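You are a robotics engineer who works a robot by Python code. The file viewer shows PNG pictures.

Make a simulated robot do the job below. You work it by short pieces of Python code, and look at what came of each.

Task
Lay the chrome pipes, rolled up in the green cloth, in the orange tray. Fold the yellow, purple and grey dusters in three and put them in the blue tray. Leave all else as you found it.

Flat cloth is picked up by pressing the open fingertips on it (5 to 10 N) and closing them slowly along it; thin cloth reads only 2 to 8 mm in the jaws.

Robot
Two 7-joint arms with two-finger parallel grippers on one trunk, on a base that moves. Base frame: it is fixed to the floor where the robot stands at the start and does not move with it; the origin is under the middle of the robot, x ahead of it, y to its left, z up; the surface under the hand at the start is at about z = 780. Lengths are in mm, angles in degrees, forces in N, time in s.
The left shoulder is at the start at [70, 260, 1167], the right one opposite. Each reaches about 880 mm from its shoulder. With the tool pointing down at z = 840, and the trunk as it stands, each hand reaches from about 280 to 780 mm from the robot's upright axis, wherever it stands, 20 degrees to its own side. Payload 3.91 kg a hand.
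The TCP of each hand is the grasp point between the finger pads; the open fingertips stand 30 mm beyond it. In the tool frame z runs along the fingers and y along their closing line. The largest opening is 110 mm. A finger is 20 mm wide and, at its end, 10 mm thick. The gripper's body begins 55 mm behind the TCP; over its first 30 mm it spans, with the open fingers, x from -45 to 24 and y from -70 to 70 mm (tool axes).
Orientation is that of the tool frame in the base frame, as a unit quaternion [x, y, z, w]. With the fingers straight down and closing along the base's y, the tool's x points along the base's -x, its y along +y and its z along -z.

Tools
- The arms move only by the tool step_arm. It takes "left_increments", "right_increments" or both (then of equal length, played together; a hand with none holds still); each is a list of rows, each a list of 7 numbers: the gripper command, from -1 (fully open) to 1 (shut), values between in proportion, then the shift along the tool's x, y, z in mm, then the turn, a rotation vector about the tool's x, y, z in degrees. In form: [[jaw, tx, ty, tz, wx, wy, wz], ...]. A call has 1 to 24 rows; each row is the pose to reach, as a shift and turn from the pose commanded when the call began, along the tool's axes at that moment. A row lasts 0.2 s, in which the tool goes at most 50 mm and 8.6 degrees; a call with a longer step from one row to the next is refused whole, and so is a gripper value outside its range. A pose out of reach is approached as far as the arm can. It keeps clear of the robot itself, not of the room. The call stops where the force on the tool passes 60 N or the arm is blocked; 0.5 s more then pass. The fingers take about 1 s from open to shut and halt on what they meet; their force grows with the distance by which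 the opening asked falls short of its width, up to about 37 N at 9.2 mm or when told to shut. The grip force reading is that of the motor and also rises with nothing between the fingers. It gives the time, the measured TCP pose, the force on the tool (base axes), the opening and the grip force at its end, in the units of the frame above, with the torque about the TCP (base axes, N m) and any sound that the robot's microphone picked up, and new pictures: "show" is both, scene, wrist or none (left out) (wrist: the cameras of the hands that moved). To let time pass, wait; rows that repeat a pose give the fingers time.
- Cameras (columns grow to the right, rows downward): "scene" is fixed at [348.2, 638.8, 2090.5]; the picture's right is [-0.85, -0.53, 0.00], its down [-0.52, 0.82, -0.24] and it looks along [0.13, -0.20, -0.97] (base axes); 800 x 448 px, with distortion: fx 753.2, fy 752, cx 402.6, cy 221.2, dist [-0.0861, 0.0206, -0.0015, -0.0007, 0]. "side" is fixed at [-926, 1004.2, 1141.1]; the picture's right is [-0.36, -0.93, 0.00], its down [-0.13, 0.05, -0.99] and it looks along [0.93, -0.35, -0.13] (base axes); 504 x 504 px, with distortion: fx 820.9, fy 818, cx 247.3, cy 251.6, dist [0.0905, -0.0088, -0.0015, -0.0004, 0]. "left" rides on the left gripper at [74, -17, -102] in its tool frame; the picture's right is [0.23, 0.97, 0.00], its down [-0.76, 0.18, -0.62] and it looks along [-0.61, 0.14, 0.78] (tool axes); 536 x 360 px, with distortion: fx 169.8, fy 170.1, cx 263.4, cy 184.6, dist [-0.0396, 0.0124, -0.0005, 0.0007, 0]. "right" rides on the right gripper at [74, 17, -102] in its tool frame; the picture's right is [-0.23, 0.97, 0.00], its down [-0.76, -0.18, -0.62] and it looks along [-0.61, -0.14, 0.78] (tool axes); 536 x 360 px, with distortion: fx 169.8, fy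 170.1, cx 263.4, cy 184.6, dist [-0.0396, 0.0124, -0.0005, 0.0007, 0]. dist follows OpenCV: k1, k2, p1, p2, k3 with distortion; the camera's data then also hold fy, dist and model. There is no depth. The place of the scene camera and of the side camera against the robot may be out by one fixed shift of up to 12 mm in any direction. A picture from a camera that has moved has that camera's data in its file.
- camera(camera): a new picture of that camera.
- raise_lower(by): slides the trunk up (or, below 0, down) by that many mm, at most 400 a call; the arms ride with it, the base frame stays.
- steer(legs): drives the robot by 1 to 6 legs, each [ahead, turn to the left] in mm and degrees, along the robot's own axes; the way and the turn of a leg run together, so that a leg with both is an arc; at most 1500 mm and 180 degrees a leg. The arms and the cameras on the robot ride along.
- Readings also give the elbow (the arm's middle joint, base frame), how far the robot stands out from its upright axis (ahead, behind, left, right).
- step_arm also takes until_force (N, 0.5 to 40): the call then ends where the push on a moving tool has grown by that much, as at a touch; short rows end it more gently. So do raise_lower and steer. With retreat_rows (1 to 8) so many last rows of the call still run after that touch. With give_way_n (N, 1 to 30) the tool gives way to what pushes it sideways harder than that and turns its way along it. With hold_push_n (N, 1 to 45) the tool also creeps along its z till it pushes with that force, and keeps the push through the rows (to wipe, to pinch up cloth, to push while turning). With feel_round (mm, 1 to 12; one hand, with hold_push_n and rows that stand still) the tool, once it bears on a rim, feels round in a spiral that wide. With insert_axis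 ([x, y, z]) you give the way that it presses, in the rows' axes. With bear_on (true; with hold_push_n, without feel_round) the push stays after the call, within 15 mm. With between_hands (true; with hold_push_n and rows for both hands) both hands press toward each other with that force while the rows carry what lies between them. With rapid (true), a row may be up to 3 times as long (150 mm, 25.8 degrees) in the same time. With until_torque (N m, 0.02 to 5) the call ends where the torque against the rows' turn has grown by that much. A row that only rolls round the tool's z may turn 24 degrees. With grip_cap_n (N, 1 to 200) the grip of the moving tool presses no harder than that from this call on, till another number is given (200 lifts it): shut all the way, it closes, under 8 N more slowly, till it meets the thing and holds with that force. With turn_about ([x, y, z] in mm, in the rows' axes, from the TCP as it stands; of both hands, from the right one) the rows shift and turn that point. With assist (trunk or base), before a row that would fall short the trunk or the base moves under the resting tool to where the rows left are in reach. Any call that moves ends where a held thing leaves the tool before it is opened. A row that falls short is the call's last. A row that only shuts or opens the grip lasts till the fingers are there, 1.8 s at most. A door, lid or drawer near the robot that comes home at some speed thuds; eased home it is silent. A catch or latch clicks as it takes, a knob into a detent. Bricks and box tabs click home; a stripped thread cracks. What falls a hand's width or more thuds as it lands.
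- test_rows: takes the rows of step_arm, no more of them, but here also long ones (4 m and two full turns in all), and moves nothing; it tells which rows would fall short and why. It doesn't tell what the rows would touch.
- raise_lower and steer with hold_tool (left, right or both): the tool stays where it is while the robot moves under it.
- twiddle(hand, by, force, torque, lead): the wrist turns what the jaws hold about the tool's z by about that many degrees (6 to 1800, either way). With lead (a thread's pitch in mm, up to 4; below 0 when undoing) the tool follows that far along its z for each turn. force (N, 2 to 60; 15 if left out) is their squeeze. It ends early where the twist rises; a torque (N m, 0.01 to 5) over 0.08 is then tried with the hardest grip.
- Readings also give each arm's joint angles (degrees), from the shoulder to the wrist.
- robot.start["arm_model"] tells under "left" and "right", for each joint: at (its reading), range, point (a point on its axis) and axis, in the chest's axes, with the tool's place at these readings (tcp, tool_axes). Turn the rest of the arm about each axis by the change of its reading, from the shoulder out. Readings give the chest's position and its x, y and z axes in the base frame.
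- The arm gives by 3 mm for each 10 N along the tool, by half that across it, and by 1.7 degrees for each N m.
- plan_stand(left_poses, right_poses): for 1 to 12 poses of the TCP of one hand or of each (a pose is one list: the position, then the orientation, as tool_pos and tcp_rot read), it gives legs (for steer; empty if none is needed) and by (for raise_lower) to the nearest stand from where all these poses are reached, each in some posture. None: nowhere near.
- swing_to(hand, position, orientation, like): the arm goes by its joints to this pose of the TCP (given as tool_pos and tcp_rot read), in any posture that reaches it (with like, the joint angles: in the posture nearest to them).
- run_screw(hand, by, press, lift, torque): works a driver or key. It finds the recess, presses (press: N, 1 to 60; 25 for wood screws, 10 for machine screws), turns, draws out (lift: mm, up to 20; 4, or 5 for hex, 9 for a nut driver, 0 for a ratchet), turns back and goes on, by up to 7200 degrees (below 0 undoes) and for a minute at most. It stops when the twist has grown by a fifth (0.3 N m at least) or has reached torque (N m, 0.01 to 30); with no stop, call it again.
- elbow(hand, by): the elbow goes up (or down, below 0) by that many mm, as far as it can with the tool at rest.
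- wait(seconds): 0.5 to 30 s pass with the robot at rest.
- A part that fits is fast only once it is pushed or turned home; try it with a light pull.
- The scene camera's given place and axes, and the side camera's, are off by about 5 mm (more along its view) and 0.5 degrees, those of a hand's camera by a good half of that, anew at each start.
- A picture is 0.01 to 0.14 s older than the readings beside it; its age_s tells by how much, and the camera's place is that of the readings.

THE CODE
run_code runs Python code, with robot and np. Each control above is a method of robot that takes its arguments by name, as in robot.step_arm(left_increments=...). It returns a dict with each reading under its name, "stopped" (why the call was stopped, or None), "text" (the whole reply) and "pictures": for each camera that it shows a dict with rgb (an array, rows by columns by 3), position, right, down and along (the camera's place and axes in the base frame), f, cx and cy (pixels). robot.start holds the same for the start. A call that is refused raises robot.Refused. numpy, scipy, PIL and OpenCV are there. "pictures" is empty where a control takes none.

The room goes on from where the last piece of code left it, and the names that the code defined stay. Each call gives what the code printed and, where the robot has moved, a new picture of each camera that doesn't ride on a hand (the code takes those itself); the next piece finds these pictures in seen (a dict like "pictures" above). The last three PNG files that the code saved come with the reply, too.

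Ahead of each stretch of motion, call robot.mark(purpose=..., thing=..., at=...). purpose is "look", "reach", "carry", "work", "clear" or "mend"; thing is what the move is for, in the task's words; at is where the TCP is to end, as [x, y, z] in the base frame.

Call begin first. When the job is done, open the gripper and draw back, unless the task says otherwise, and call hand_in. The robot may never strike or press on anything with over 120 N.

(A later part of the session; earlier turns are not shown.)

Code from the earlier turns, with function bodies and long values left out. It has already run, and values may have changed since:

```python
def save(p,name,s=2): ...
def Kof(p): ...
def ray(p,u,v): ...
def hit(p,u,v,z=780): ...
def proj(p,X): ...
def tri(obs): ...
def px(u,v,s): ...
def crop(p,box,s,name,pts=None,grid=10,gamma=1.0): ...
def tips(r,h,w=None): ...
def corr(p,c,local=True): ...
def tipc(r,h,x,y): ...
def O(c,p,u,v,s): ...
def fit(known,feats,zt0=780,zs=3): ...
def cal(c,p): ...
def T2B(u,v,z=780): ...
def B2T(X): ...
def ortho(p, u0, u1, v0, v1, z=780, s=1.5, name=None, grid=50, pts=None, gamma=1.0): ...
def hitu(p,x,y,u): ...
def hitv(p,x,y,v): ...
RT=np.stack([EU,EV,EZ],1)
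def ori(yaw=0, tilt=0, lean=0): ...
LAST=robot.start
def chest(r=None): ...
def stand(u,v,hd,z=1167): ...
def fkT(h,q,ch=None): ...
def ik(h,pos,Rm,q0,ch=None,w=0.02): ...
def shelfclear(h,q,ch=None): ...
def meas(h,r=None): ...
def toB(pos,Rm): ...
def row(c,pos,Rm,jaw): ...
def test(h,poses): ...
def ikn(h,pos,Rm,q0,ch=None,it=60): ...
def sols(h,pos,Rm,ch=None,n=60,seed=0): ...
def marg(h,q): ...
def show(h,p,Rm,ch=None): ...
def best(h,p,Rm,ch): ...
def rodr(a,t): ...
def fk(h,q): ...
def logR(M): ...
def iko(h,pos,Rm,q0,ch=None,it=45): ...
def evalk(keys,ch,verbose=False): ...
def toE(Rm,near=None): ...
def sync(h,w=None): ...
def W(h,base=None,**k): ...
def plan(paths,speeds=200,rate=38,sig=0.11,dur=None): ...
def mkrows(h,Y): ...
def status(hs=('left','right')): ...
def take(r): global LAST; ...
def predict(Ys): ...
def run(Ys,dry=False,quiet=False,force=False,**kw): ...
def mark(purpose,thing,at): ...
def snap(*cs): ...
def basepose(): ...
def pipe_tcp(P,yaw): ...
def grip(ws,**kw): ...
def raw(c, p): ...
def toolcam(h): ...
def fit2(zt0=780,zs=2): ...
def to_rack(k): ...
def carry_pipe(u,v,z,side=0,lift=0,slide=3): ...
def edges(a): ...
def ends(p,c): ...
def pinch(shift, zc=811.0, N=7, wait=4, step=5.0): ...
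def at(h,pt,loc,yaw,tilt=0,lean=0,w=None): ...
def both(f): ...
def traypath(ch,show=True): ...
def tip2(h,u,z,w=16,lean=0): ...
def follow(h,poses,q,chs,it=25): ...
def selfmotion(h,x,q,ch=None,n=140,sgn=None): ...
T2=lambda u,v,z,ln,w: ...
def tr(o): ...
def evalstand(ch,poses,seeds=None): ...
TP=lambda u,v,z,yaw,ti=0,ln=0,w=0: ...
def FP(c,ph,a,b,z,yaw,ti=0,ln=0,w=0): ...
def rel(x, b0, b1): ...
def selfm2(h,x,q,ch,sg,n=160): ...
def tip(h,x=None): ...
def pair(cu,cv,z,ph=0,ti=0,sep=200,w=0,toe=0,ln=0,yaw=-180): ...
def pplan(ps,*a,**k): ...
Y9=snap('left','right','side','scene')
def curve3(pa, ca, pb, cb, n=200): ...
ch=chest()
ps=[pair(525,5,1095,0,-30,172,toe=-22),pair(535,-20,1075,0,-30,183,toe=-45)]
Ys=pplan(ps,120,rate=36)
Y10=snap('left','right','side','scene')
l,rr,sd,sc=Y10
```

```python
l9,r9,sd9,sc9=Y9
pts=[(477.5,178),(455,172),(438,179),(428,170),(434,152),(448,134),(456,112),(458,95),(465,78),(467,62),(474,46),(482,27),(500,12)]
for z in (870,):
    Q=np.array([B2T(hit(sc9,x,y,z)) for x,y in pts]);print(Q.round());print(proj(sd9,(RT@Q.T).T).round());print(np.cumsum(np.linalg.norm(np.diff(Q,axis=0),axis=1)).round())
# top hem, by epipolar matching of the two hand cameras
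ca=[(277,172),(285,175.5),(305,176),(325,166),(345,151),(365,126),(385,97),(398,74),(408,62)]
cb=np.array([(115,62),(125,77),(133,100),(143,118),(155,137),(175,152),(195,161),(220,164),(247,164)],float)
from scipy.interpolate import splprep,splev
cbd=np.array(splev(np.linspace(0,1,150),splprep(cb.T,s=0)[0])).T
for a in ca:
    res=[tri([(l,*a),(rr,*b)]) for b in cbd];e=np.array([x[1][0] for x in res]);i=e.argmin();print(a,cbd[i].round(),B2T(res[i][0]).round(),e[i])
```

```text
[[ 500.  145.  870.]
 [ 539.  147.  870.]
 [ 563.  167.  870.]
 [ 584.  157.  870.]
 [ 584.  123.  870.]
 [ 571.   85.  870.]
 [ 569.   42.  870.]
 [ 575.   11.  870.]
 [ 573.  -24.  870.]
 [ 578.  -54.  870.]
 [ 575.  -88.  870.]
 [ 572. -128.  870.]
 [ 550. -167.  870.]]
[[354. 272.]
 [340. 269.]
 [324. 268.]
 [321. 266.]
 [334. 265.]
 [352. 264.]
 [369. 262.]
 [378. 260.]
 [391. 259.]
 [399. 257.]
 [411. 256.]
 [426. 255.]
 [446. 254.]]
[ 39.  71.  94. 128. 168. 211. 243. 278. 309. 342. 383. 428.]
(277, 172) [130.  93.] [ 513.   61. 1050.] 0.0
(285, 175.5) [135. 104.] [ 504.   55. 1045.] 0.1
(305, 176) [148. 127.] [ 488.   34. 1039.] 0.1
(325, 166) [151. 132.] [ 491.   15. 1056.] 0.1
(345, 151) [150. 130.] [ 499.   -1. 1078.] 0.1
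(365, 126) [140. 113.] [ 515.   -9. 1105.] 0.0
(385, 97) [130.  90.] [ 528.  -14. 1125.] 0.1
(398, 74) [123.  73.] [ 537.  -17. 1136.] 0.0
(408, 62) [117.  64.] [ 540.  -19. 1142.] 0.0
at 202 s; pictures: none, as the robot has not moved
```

```python
T=W('right',dv=-84)
Ys={'right':np.array([W('right',dv=-4*(i+1)) for i in range(21)])}
mark('work','yellow duster',T)
r=run(Ys,until_force=1.5)
status(['left']);print(tip('left'),tip('right'))
Y11=snap('left','right','side','scene');l,rr,sd,sc=Y11
crop(l,(150,10,470,240),4,'a.png',gamma=.7);crop(rr,(60,10,380,240),4,'b.png',gamma=.7);crop(sd,(280,100,504,380),4,'c.png',gamma=.8)
```

```text
right at [ 524.2 -205.6 1100.5] [-135.2  -30.    -0.2] w 1.8 gf 22.5 F [-1.5  1.1 -0.1] q [116, 44, -116, 103, -47, 18, -88] shelf (137, 'body')
left at [ 524.6   82.2 1100.7] [-225.   -30.3   -0.1] w 1.6 gf 37.4 F [ 0.1 -1.4 -0.3] q [125, 10, -115, 126, -55, -13, -1] shelf (136, 'body')
[ 535.    71.5 1075. ] [ 535.  -195.5 1075. ]
at 207 s; pictures: scene, side, a.png, b.png, c.png
```

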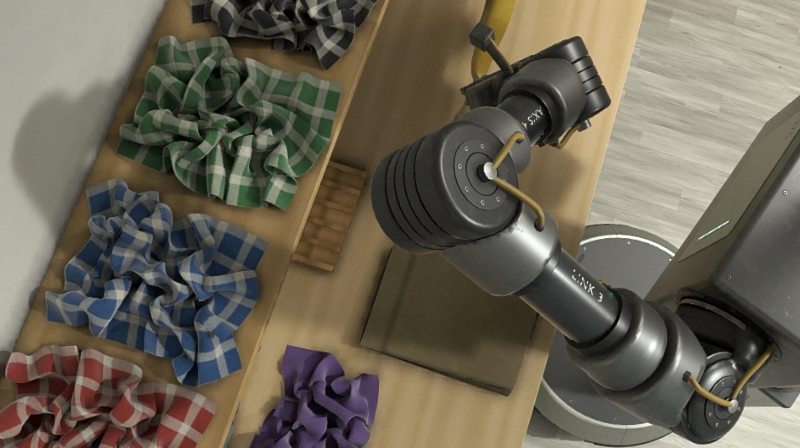

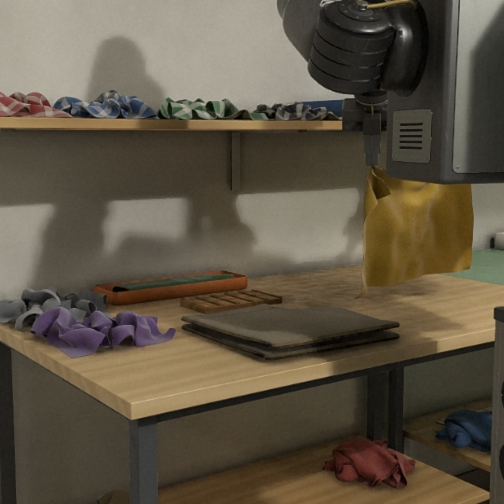

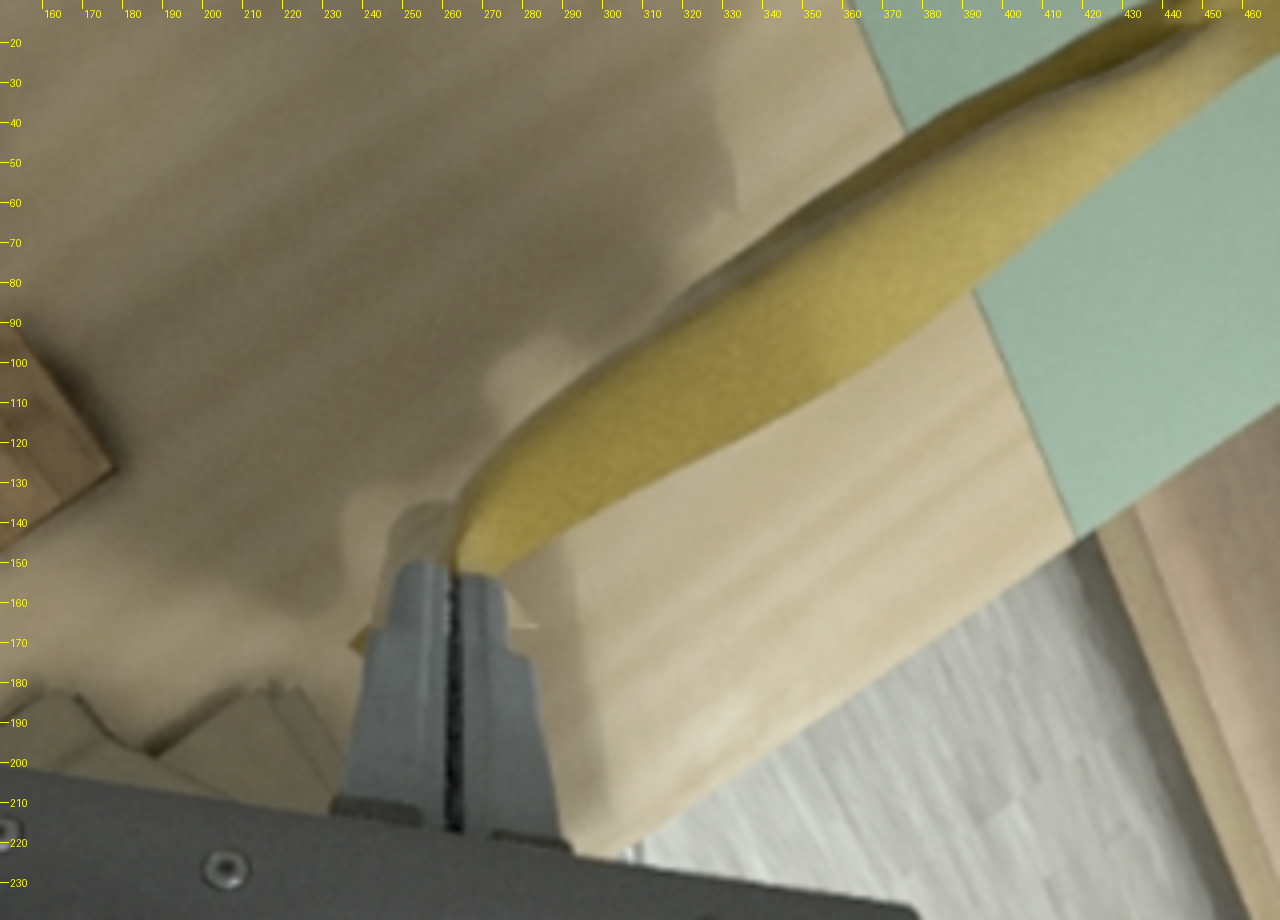

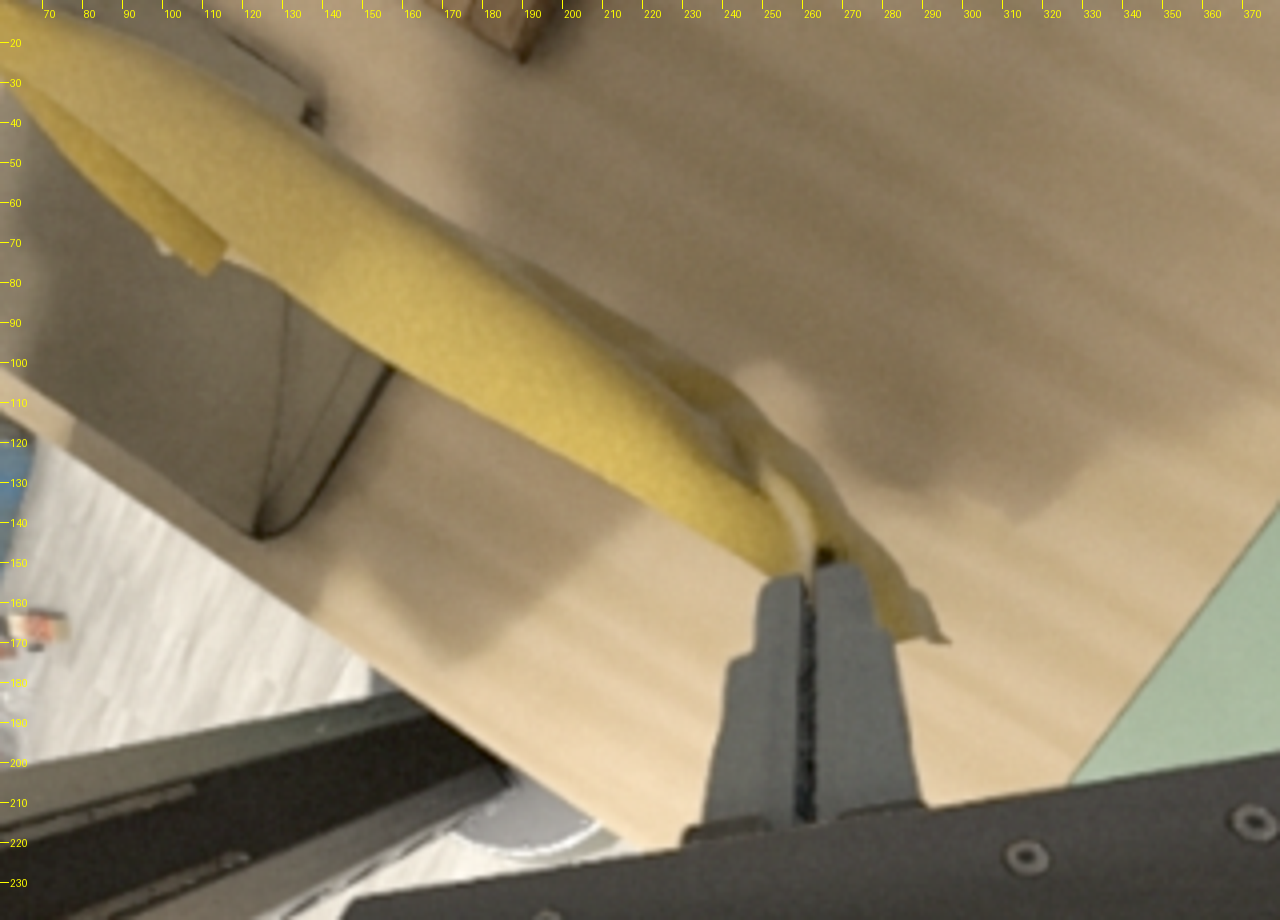

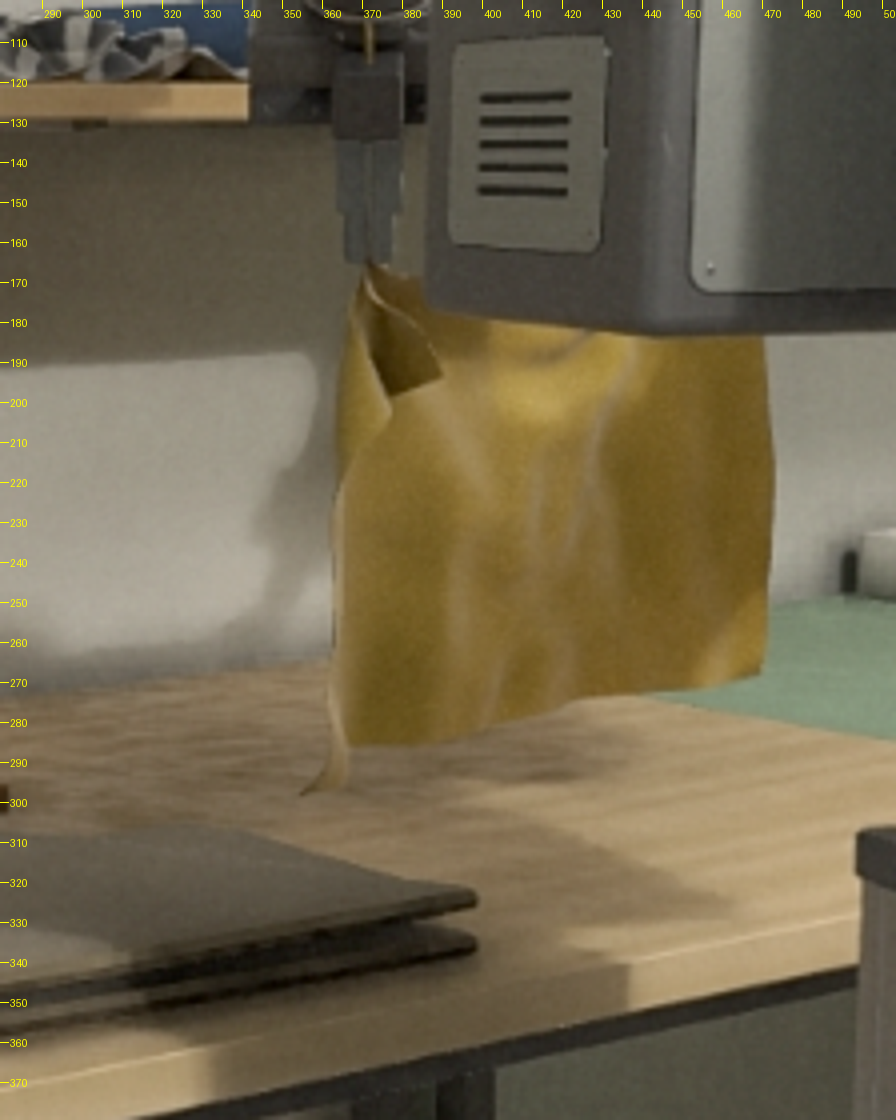

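```python
bp=basepose()
for hd in (-20,-35):
  for zt in (1247,1380):
    ch=stand(bp[0],bp[1],hd,zt);print('hd',hd,'trunk',zt)
    for v,z in ((-190,1045),(-60,930),(60,830),(115,785)):
        s=''
        for (yl,tl),(yr,tr_) in (((-250,-40),(-225,-10)),((-240,-25),(-225,0)),((-270,-20),(-250,0))):
            a,b,d=evalstand(ch,{'left':TP(605,v,z,yl,tl),'right':TP(345,v,z,yr,tr_)});s+=' | L%d/%d R%d/%d d%d'%(*a,b[0],min(b[1],99),d)
        print(v,z,s)
ch=chest()
for cu,ti in ((335,0),(335,10),(440,0),(555,-15),(655,-20),(655,-30)): print(cu,ti,evalstand(ch,pair(cu,-10,781,0,ti,230)))
```

```text
hd -20 trunk 1247
-190 1045  | L15/39 R3/99 d252 | L-1/42 R11/99 d207 | L-5/8 R11/99 d235
-60 930  | L36/56 R4/99 d252 | L24/86 R9/99 d229 | L23/39 R9/99 d260
60 830  | L44/83 R9/99 d252 | L35/54 R18/99 d226 | L35/38 R18/99 d260
115 785  | L44/120 R3/99 d252 | L38/65 R11/99 d224 | L36/50 R11/99 d260
hd -20 trunk 1380
-190 1045  | L14/39 R8/99 d252 | L-3/42 R15/99 d211 | L-8/8 R15/99 d236
-60 930  | L35/71 R18/99 d252 | L23/74 R22/99 d224 | L20/39 R22/99 d253
60 830  | L48/110 R14/99 d252 | L40/75 R21/99 d218 | L36/35 R21/99 d253
115 785  | L52/134 R11/99 d251 | L46/102 R17/99 d217 | L42/58 R17/99 d251
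hd -35 trunk 1247
-190 1045  | L36/39 R19/99 d252 | L24/42 R25/99 d224 | L23/8 R25/99 d259
-60 930  | L35/-1 R18/99 d252 | L30/53 R23/99 d229 | L32/38 R23/99 d260
60 830  | L30/29 R2/99 d252 | L33/0 R8/99 d229 | L35/-2 R8/99 d260
115 785  | L31/60 R-4/99 d252 | L32/17 R2/99 d227 | L38/10 R2/99 d260
hd -35 trunk 1380
-190 1045  | L37/39 R23/99 d252 | L24/42 R24/99 d229 | L23/8 R24/99 d260
-60 930  | L49/38 R19/99 d252 | L35/56 R23/99 d229 | L36/28 R23/99 d260
60 830  | L50/79 R7/99 d252 | L47/49 R11/99 d225 | L43/23 R11/99 d260
115 785  | L54/96 R4/99 d252 | L54/77 R6/99 d224 | L48/38 R6/99 d260
335 0 ((13, 117), (23, 288), 219)
335 10 ((20, 95), (22, 255), 225)
440 0 ((23, 81), (25, 200), 228)
555 -15 ((20, 76), (30, 161), 228)
655 -20 ((22, 70), (33, 103), 230)
655 -30 ((19, 75), (41, 150), 230)
at 207 s; pictures: none, as the robot has not moved
```

```python
def pair2(cu,cv,z,ph,sep,oL,oR,w=0):
    e=np.array([-np.sin(np.radians(ph)),np.cos(np.radians(ph))])
    return {'left':TP(cu+sep/2*e[0],cv+sep/2*e[1],z,*oL,w=w),'right':TP(cu-sep/2*e[0],cv-sep/2*e[1],z,*oR,w=w)}
ps=[]
for s in (.2,.4,.6,.8,1):
    ps.append(pair2(535-58*s**.8,-62-123*np.sin(s*np.pi/2),1075-20*s**2,-90*s,261,(-225-25*s,-30-10*s),(-135-80*s,-30+33*s)))
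for v,z,cu in ((-165,1010,477),(-95,940,475),(-10,885,474),(60,855,473)):
    ps.append(pair2(cu,v,z,-90,262,(-250,-40+10*(v+165)/225),(-215,3)))
Ys=pplan(ps,[170]*5+[110]*4,rate=36)
run(Ys,dry=True)
print([round(float(np.linalg.norm(tip('left',a)-tip('right',b)))) for a,b in zip(Ys['left'],Ys['right'])])
```

```text
predict left 29 rows; shelf (36, 'body') (36, 'body') margin 17 end q [  80.   24. -103.  100.  -45.  -23.  -74.]
 predict right 29 rows; shelf (144, 'body') (144, 'body') margin 10 end q [  94.   -3. -119.  123.  -60.  -10.   47.]
  every row is in reach
[265, 261, 260, 258, 258, 259, 258, 259, 258, 258, 259, 258, 260, 261, 262, 262, 262, 262, 262, 262, 262, 262, 262, 262, 262, 262, 262, 262, 262]
at 208 s; pictures: scene, side
```

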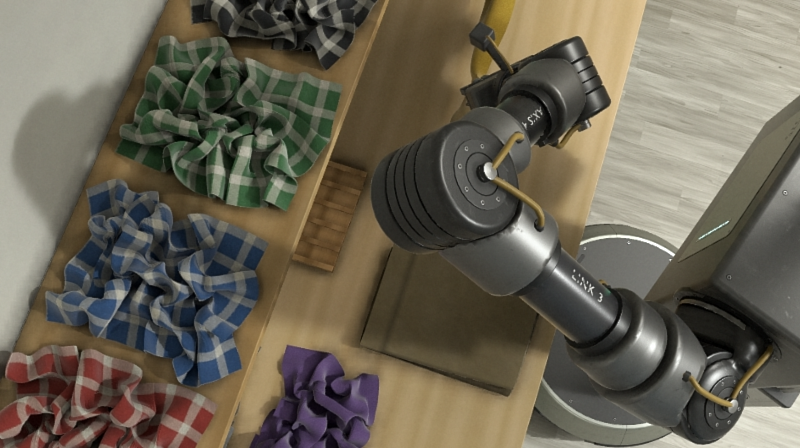

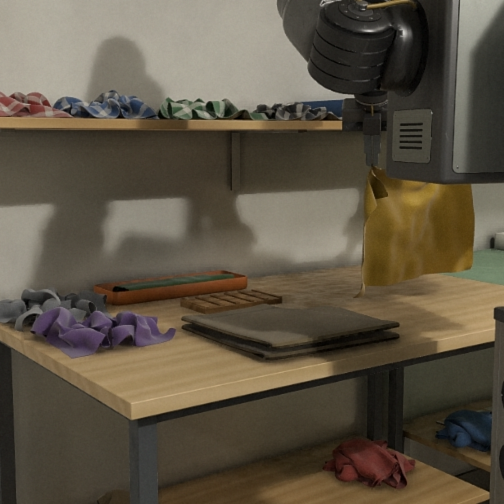

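```python
Ys=pplan(ps[:5],170,rate=36)
mark('carry','yellow duster',Ys['left'][-1])
run(Ys)
Y12=snap('left','right','side','scene');l,rr,sd,sc=Y12
save(l,'a.png');save(rr,'b.png');crop(sd,(280,100,504,380),4,'c.png',gamma=.8)
```

```text
left at [ 601.2 -167.  1078.1] [-250.   -39.9    0.2] w 1.6 gf 37.4 F [ 0.   0.1 -0.6] q [108, -10, -117, 70, -34, 3, -50] shelf (35, 'body')
right at [ 347.9 -185.5 1085.1] [-215.     3.     0.3] w 1.8 gf 22.3 F [-0.2 -0.4 -0.3] q [126, 40, -118, 131, -69, 21, 13] shelf (289, 'body')
at 212 s; pictures: scene, side, a.png, b.png, c.png
```

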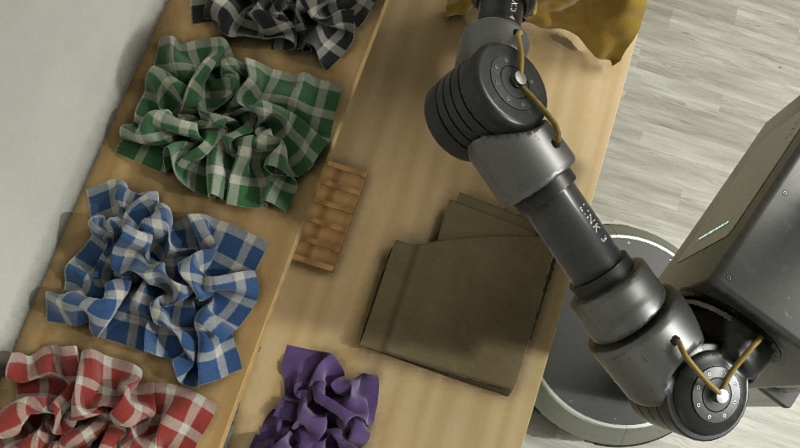

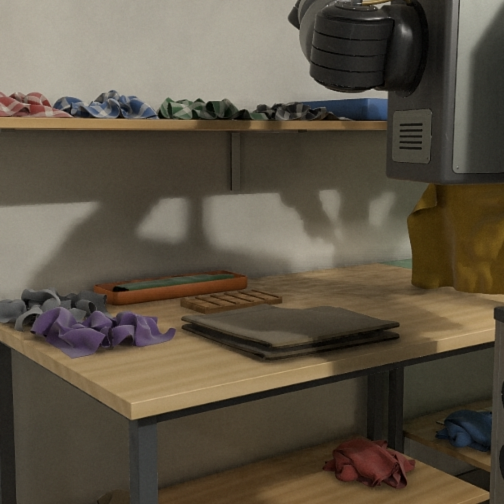

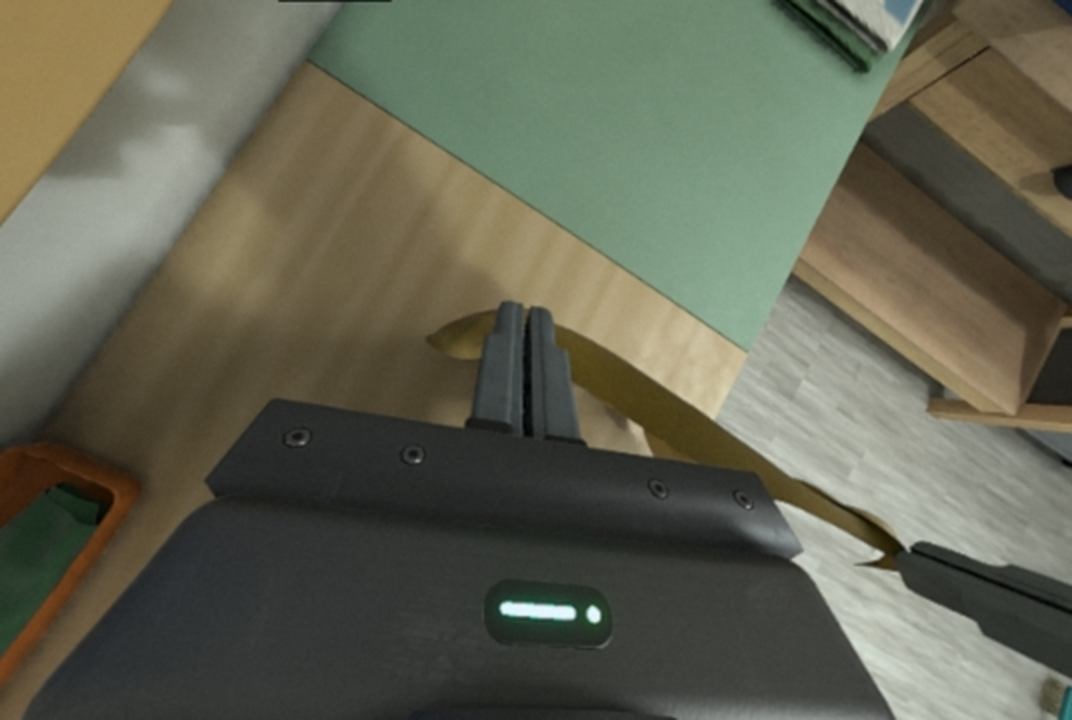

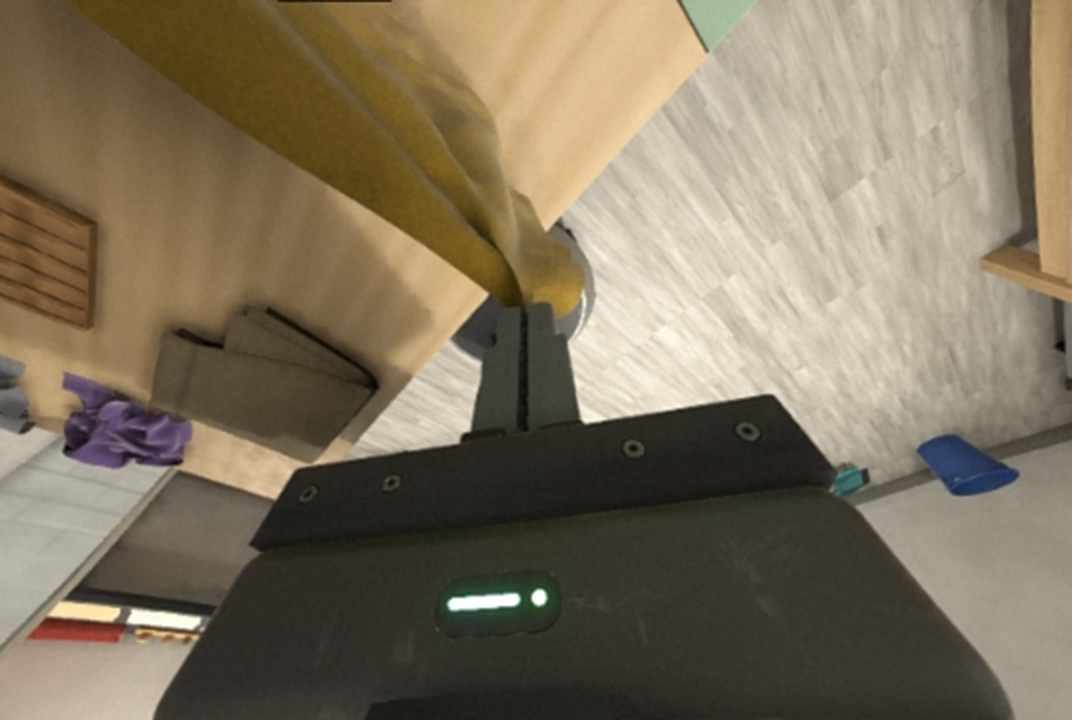

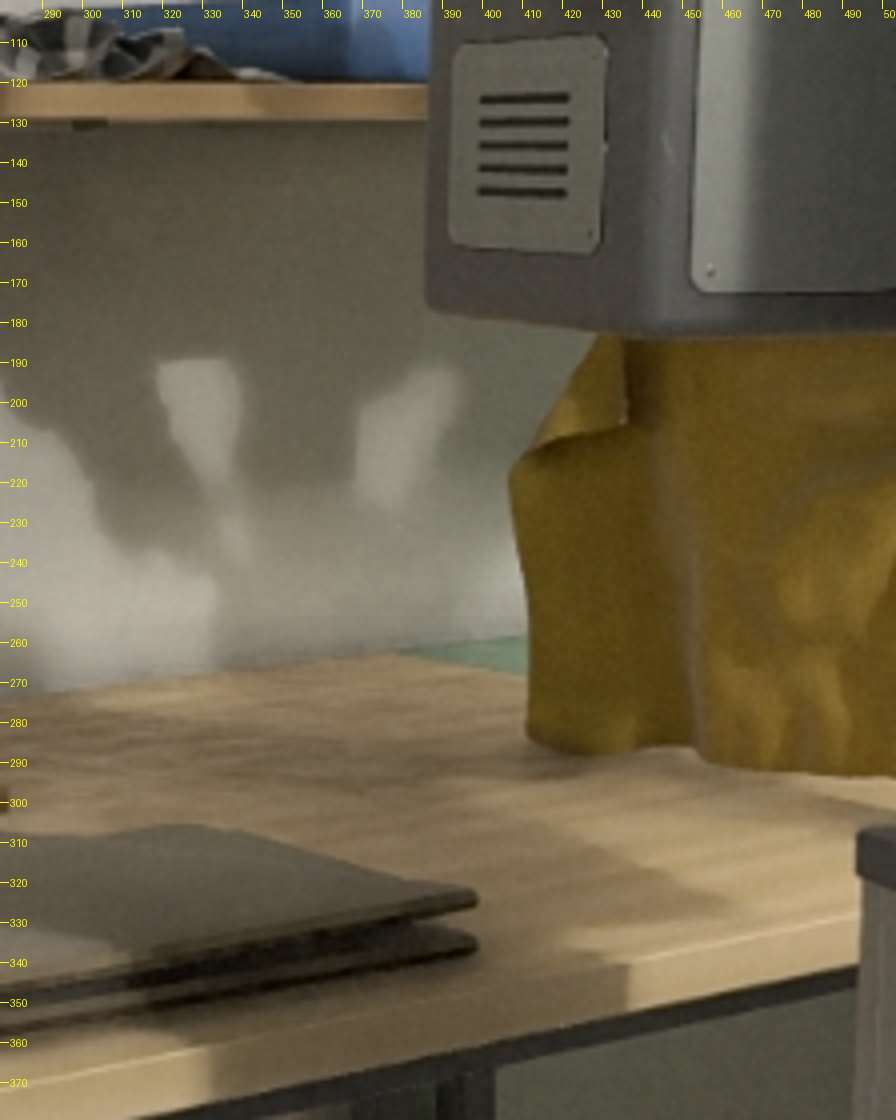

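```python
Ys=pplan(ps[5:],110,rate=36)
mark('work','yellow duster',Ys['left'][-1])
run(Ys)
Y13=snap('left','right','side','scene');l,rr,sd,sc=Y13
save(l,'a.png');save(rr,'b.png');crop(sd,(280,200,504,380),5,'c.png',gamma=.8)
```

```text
left at [598.4  74.1 881. ] [-249.8  -30.1   -0.2] w 1.6 gf 37.2 F [ 0.1 -0.2 -0.2] q [93, 18, -126, 101, -29, -18, -64] shelf (55, 'upper')
right at [343.3  59.1 884.9] [-214.9    3.     0.3] w 1.8 gf 22.5 F [ 0.2  0.3 -0.3] q [94, -3, -119, 123, -61, -10, 47] shelf (236, 'upper')
at 215 s; pictures: scene, side, a.png, b.png, c.png
```

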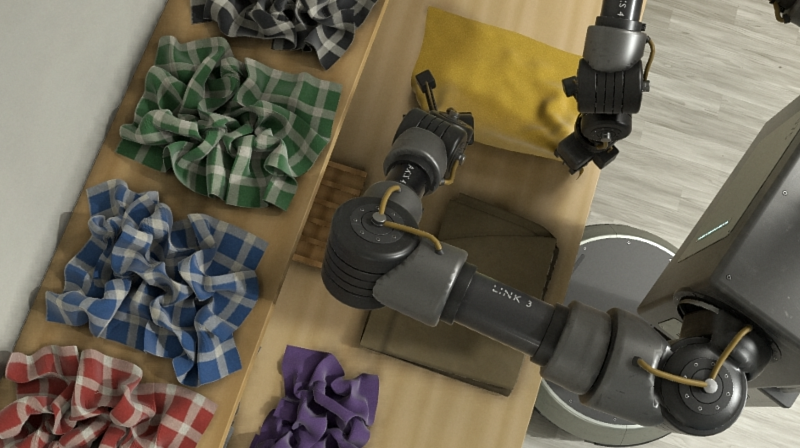

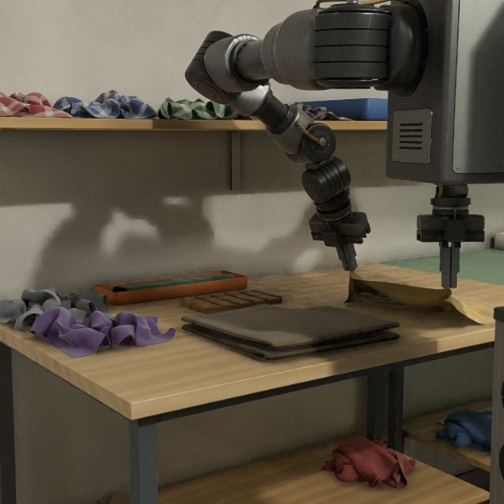

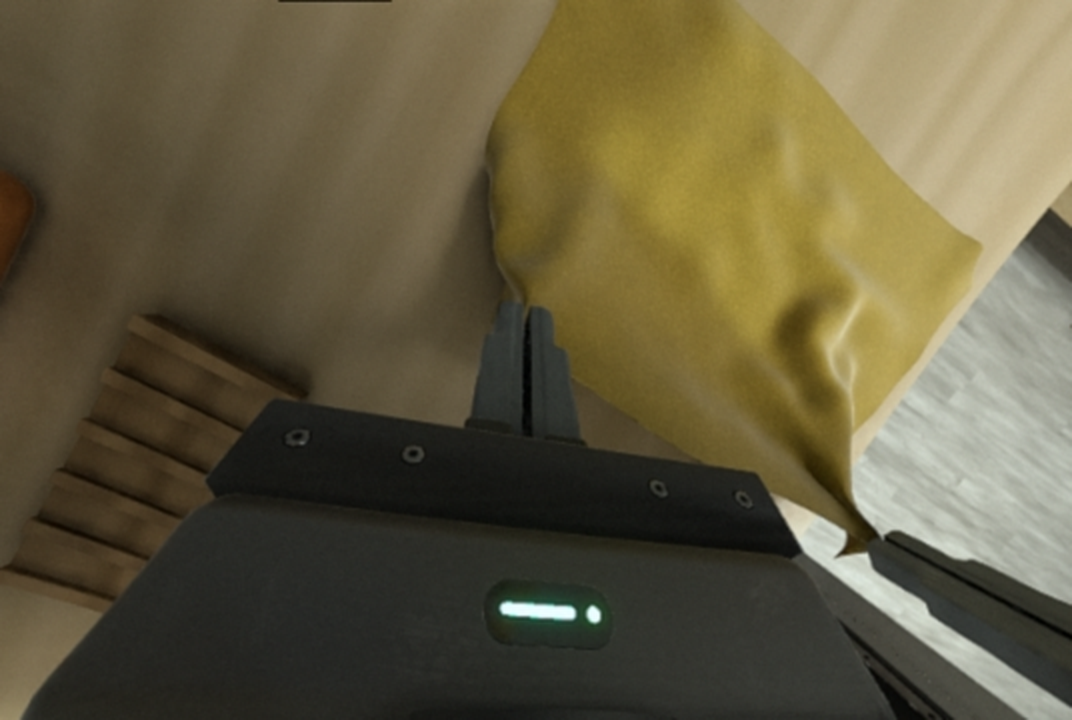

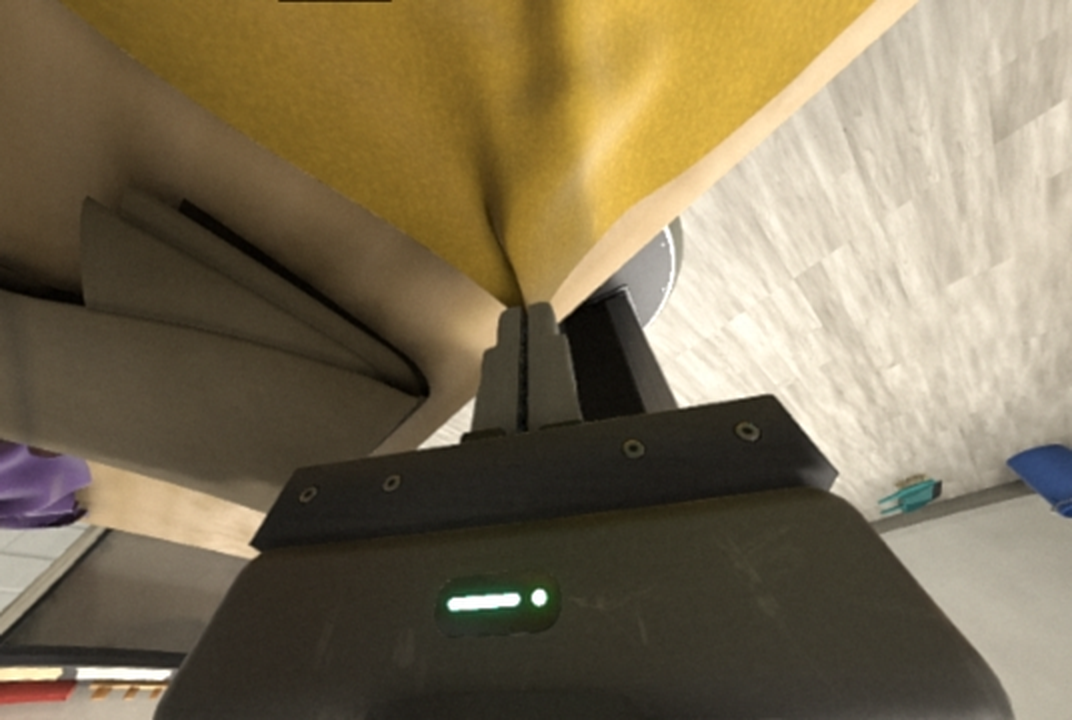

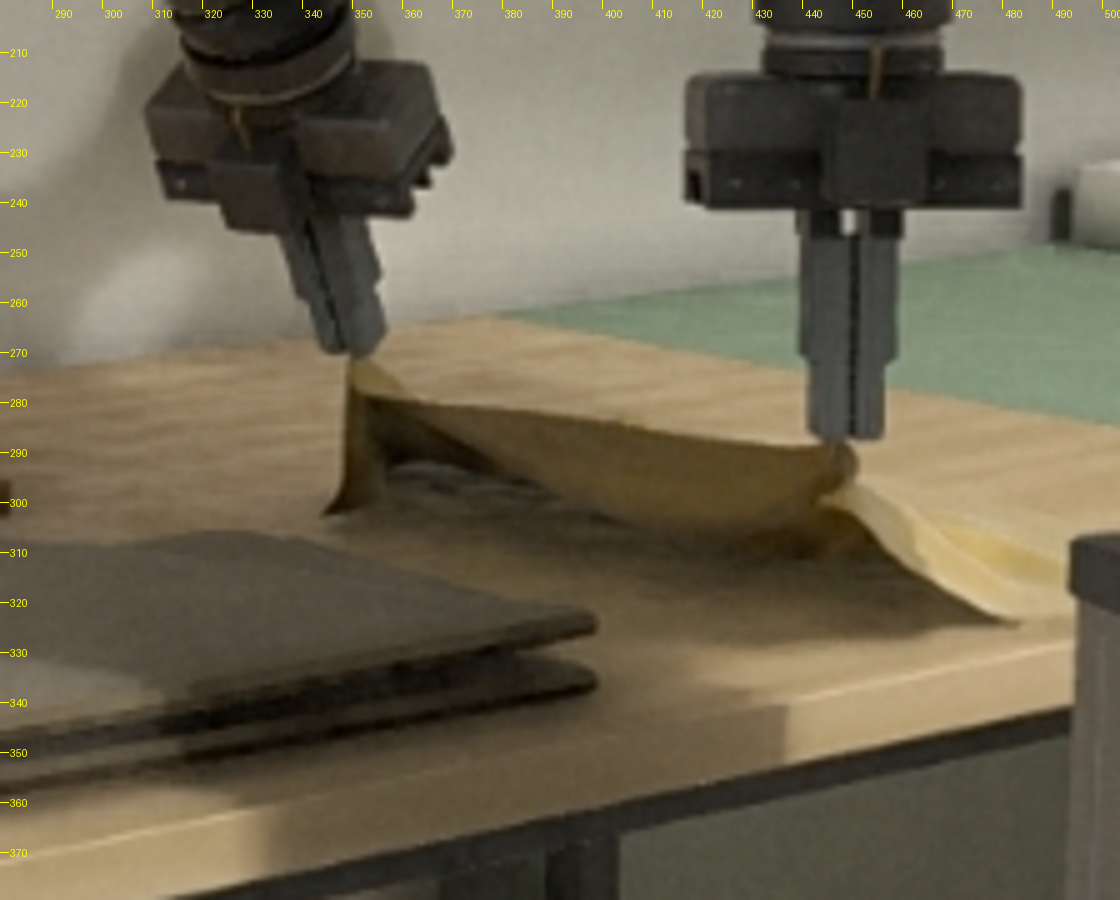

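```python
pl=[TP(572,62,818,-250,-25),TP(580,68,796,-250,-21),TP(604,72,788,-250,-20)]
pr=[TP(334,64,820,-215,2),TP(360,69,793,-215,0),TP(343,72,786,-215,0)]
Ys=plan({'left':pl,'right':pr},70,sig=.06)
mark('work','yellow duster',pl[-1]);run(Ys,quiet=True)
ql=[W('left',w=26),W('left',w=40,dz=45,du=-15),TP(480,85,890,-215,-10,w=46)]
qr=[W('right',w=26),W('right',w=40,dz=45,dv=-5),TP(338,-50,890,-195,0,w=46)]
Ys=plan({'left':ql,'right':qr},[100,120,180],dur=[.45,0,0],sig=.08)
mark('clear','yellow duster',ql[-1]);run(Ys)
Y14=snap('left','right','side','scene');l,rr,sd,sc=Y14
ortho(l,280,700,-200,160,781,2.2,'a.png',grid=20,gamma=.8);ortho(sc,280,700,-200,160,781,2.2,'b.png',grid=20,gamma=.8);ortho(rr,280,700,-200,160,781,2.2,'c.png',grid=20,gamma=.8)
```

```text
STOPPED stopped in row 9 (left hand): the held thing left the tool; the commanded pose is now the measured one
left at [475.5  88.4 919.6] [-215.1  -10.2   -0.2] w 46.0 gf 0.0 F [ 0.2 -0.1 -0.1] q [97, 2, -115, 114, -66, -13, 4] shelf (95, 'upper')
right at [337.6 -50.2 919.5] [-195.1    0.3   -0.2] w 44.7 gf 0.1 F [ 0.2  0.3 -0.1] q [100, 14, -122, 134, -62, -12, 19] shelf (288, 'upper')
at 226 s; pictures: scene, side, a.png, b.png, c.png
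```

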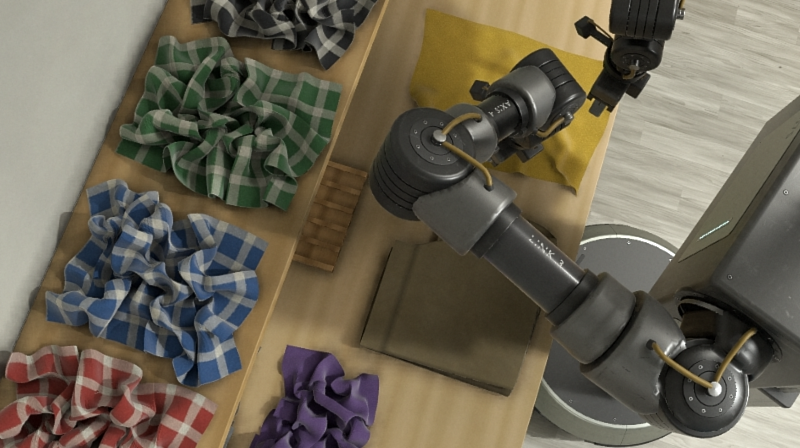

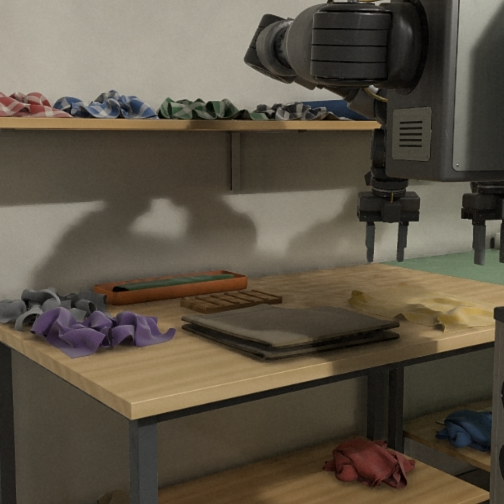

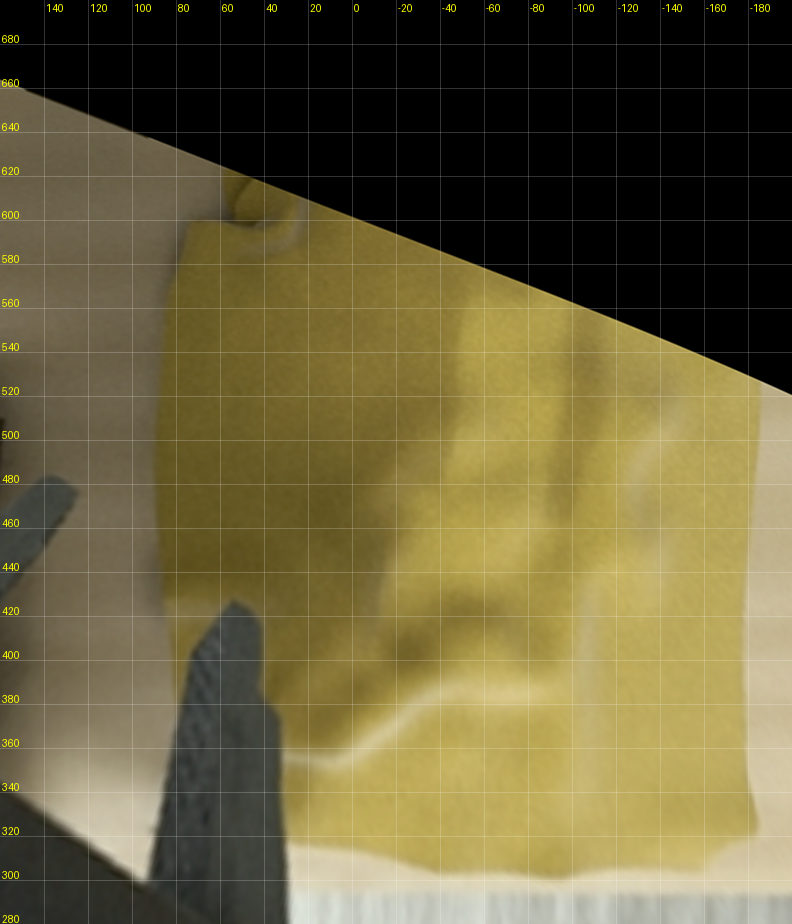

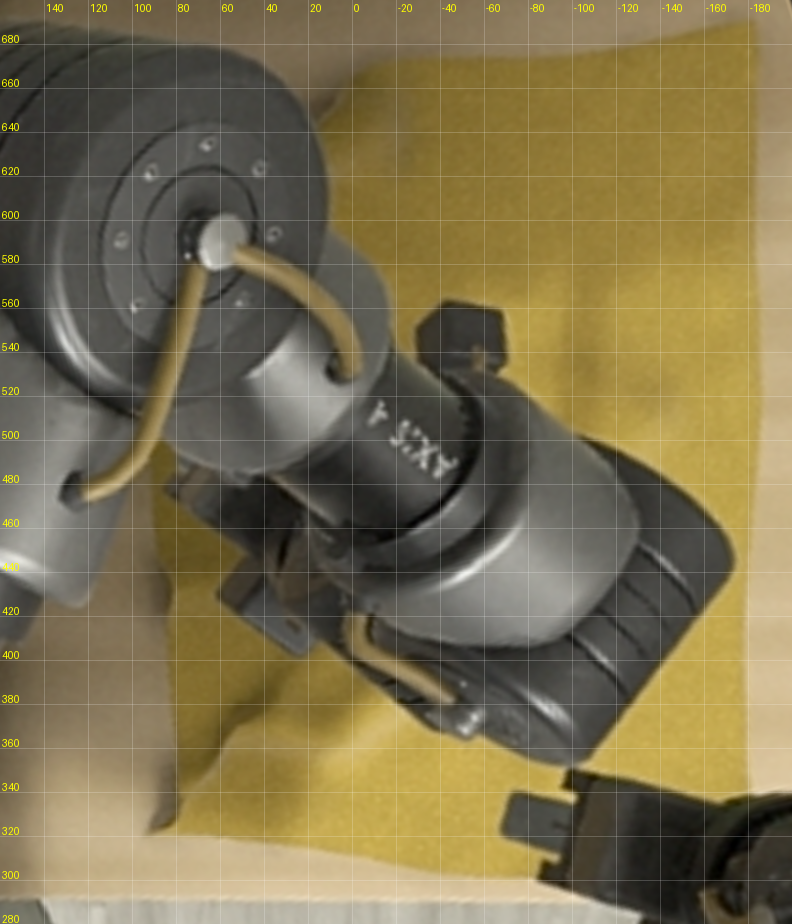

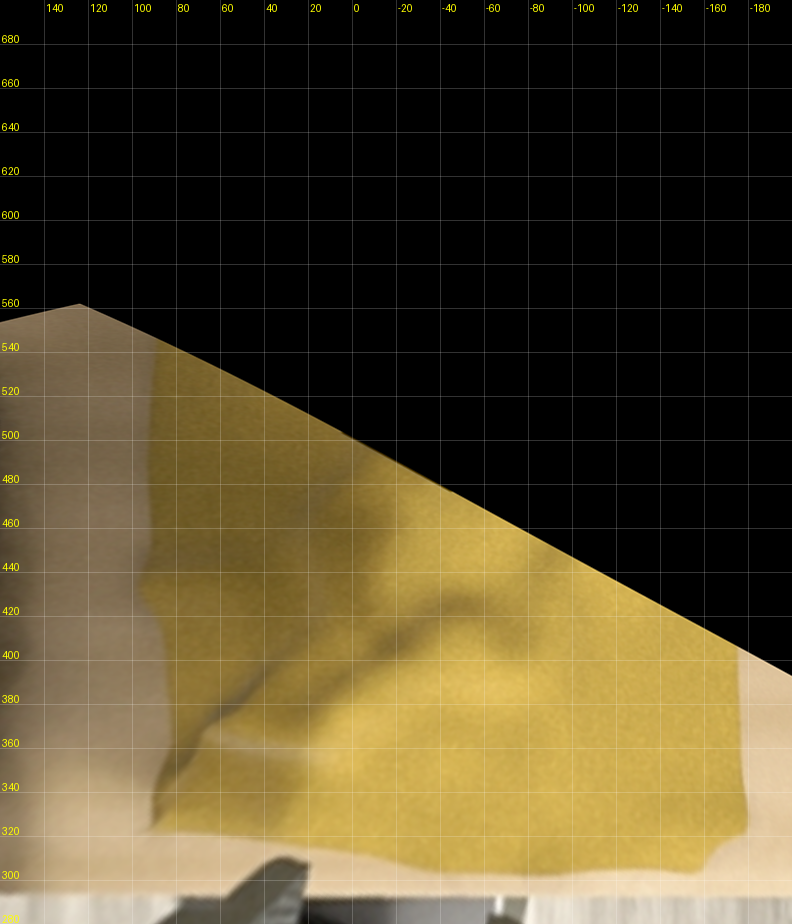

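```python
crop(sd,(330,270,504,345),7,'a.png',gamma=.8);save(l,'b.png');save(rr,'c.png')
print(LAST['text'][:200])
```

```text
t: 225.8
left_tool_pos: [440.3, 200.1, 919.6]
left_tcp_rot: [0.979, -0.183, 0.088, 0.015]
left_contact_force: [0.2, -0.1, -0.1]
left_wrist_torque: [0.0, 0.02, 0.0]
left_grip_width: 46.0
left_grip_forc
at 226 s; pictures: a.png, b.png, c.png
```

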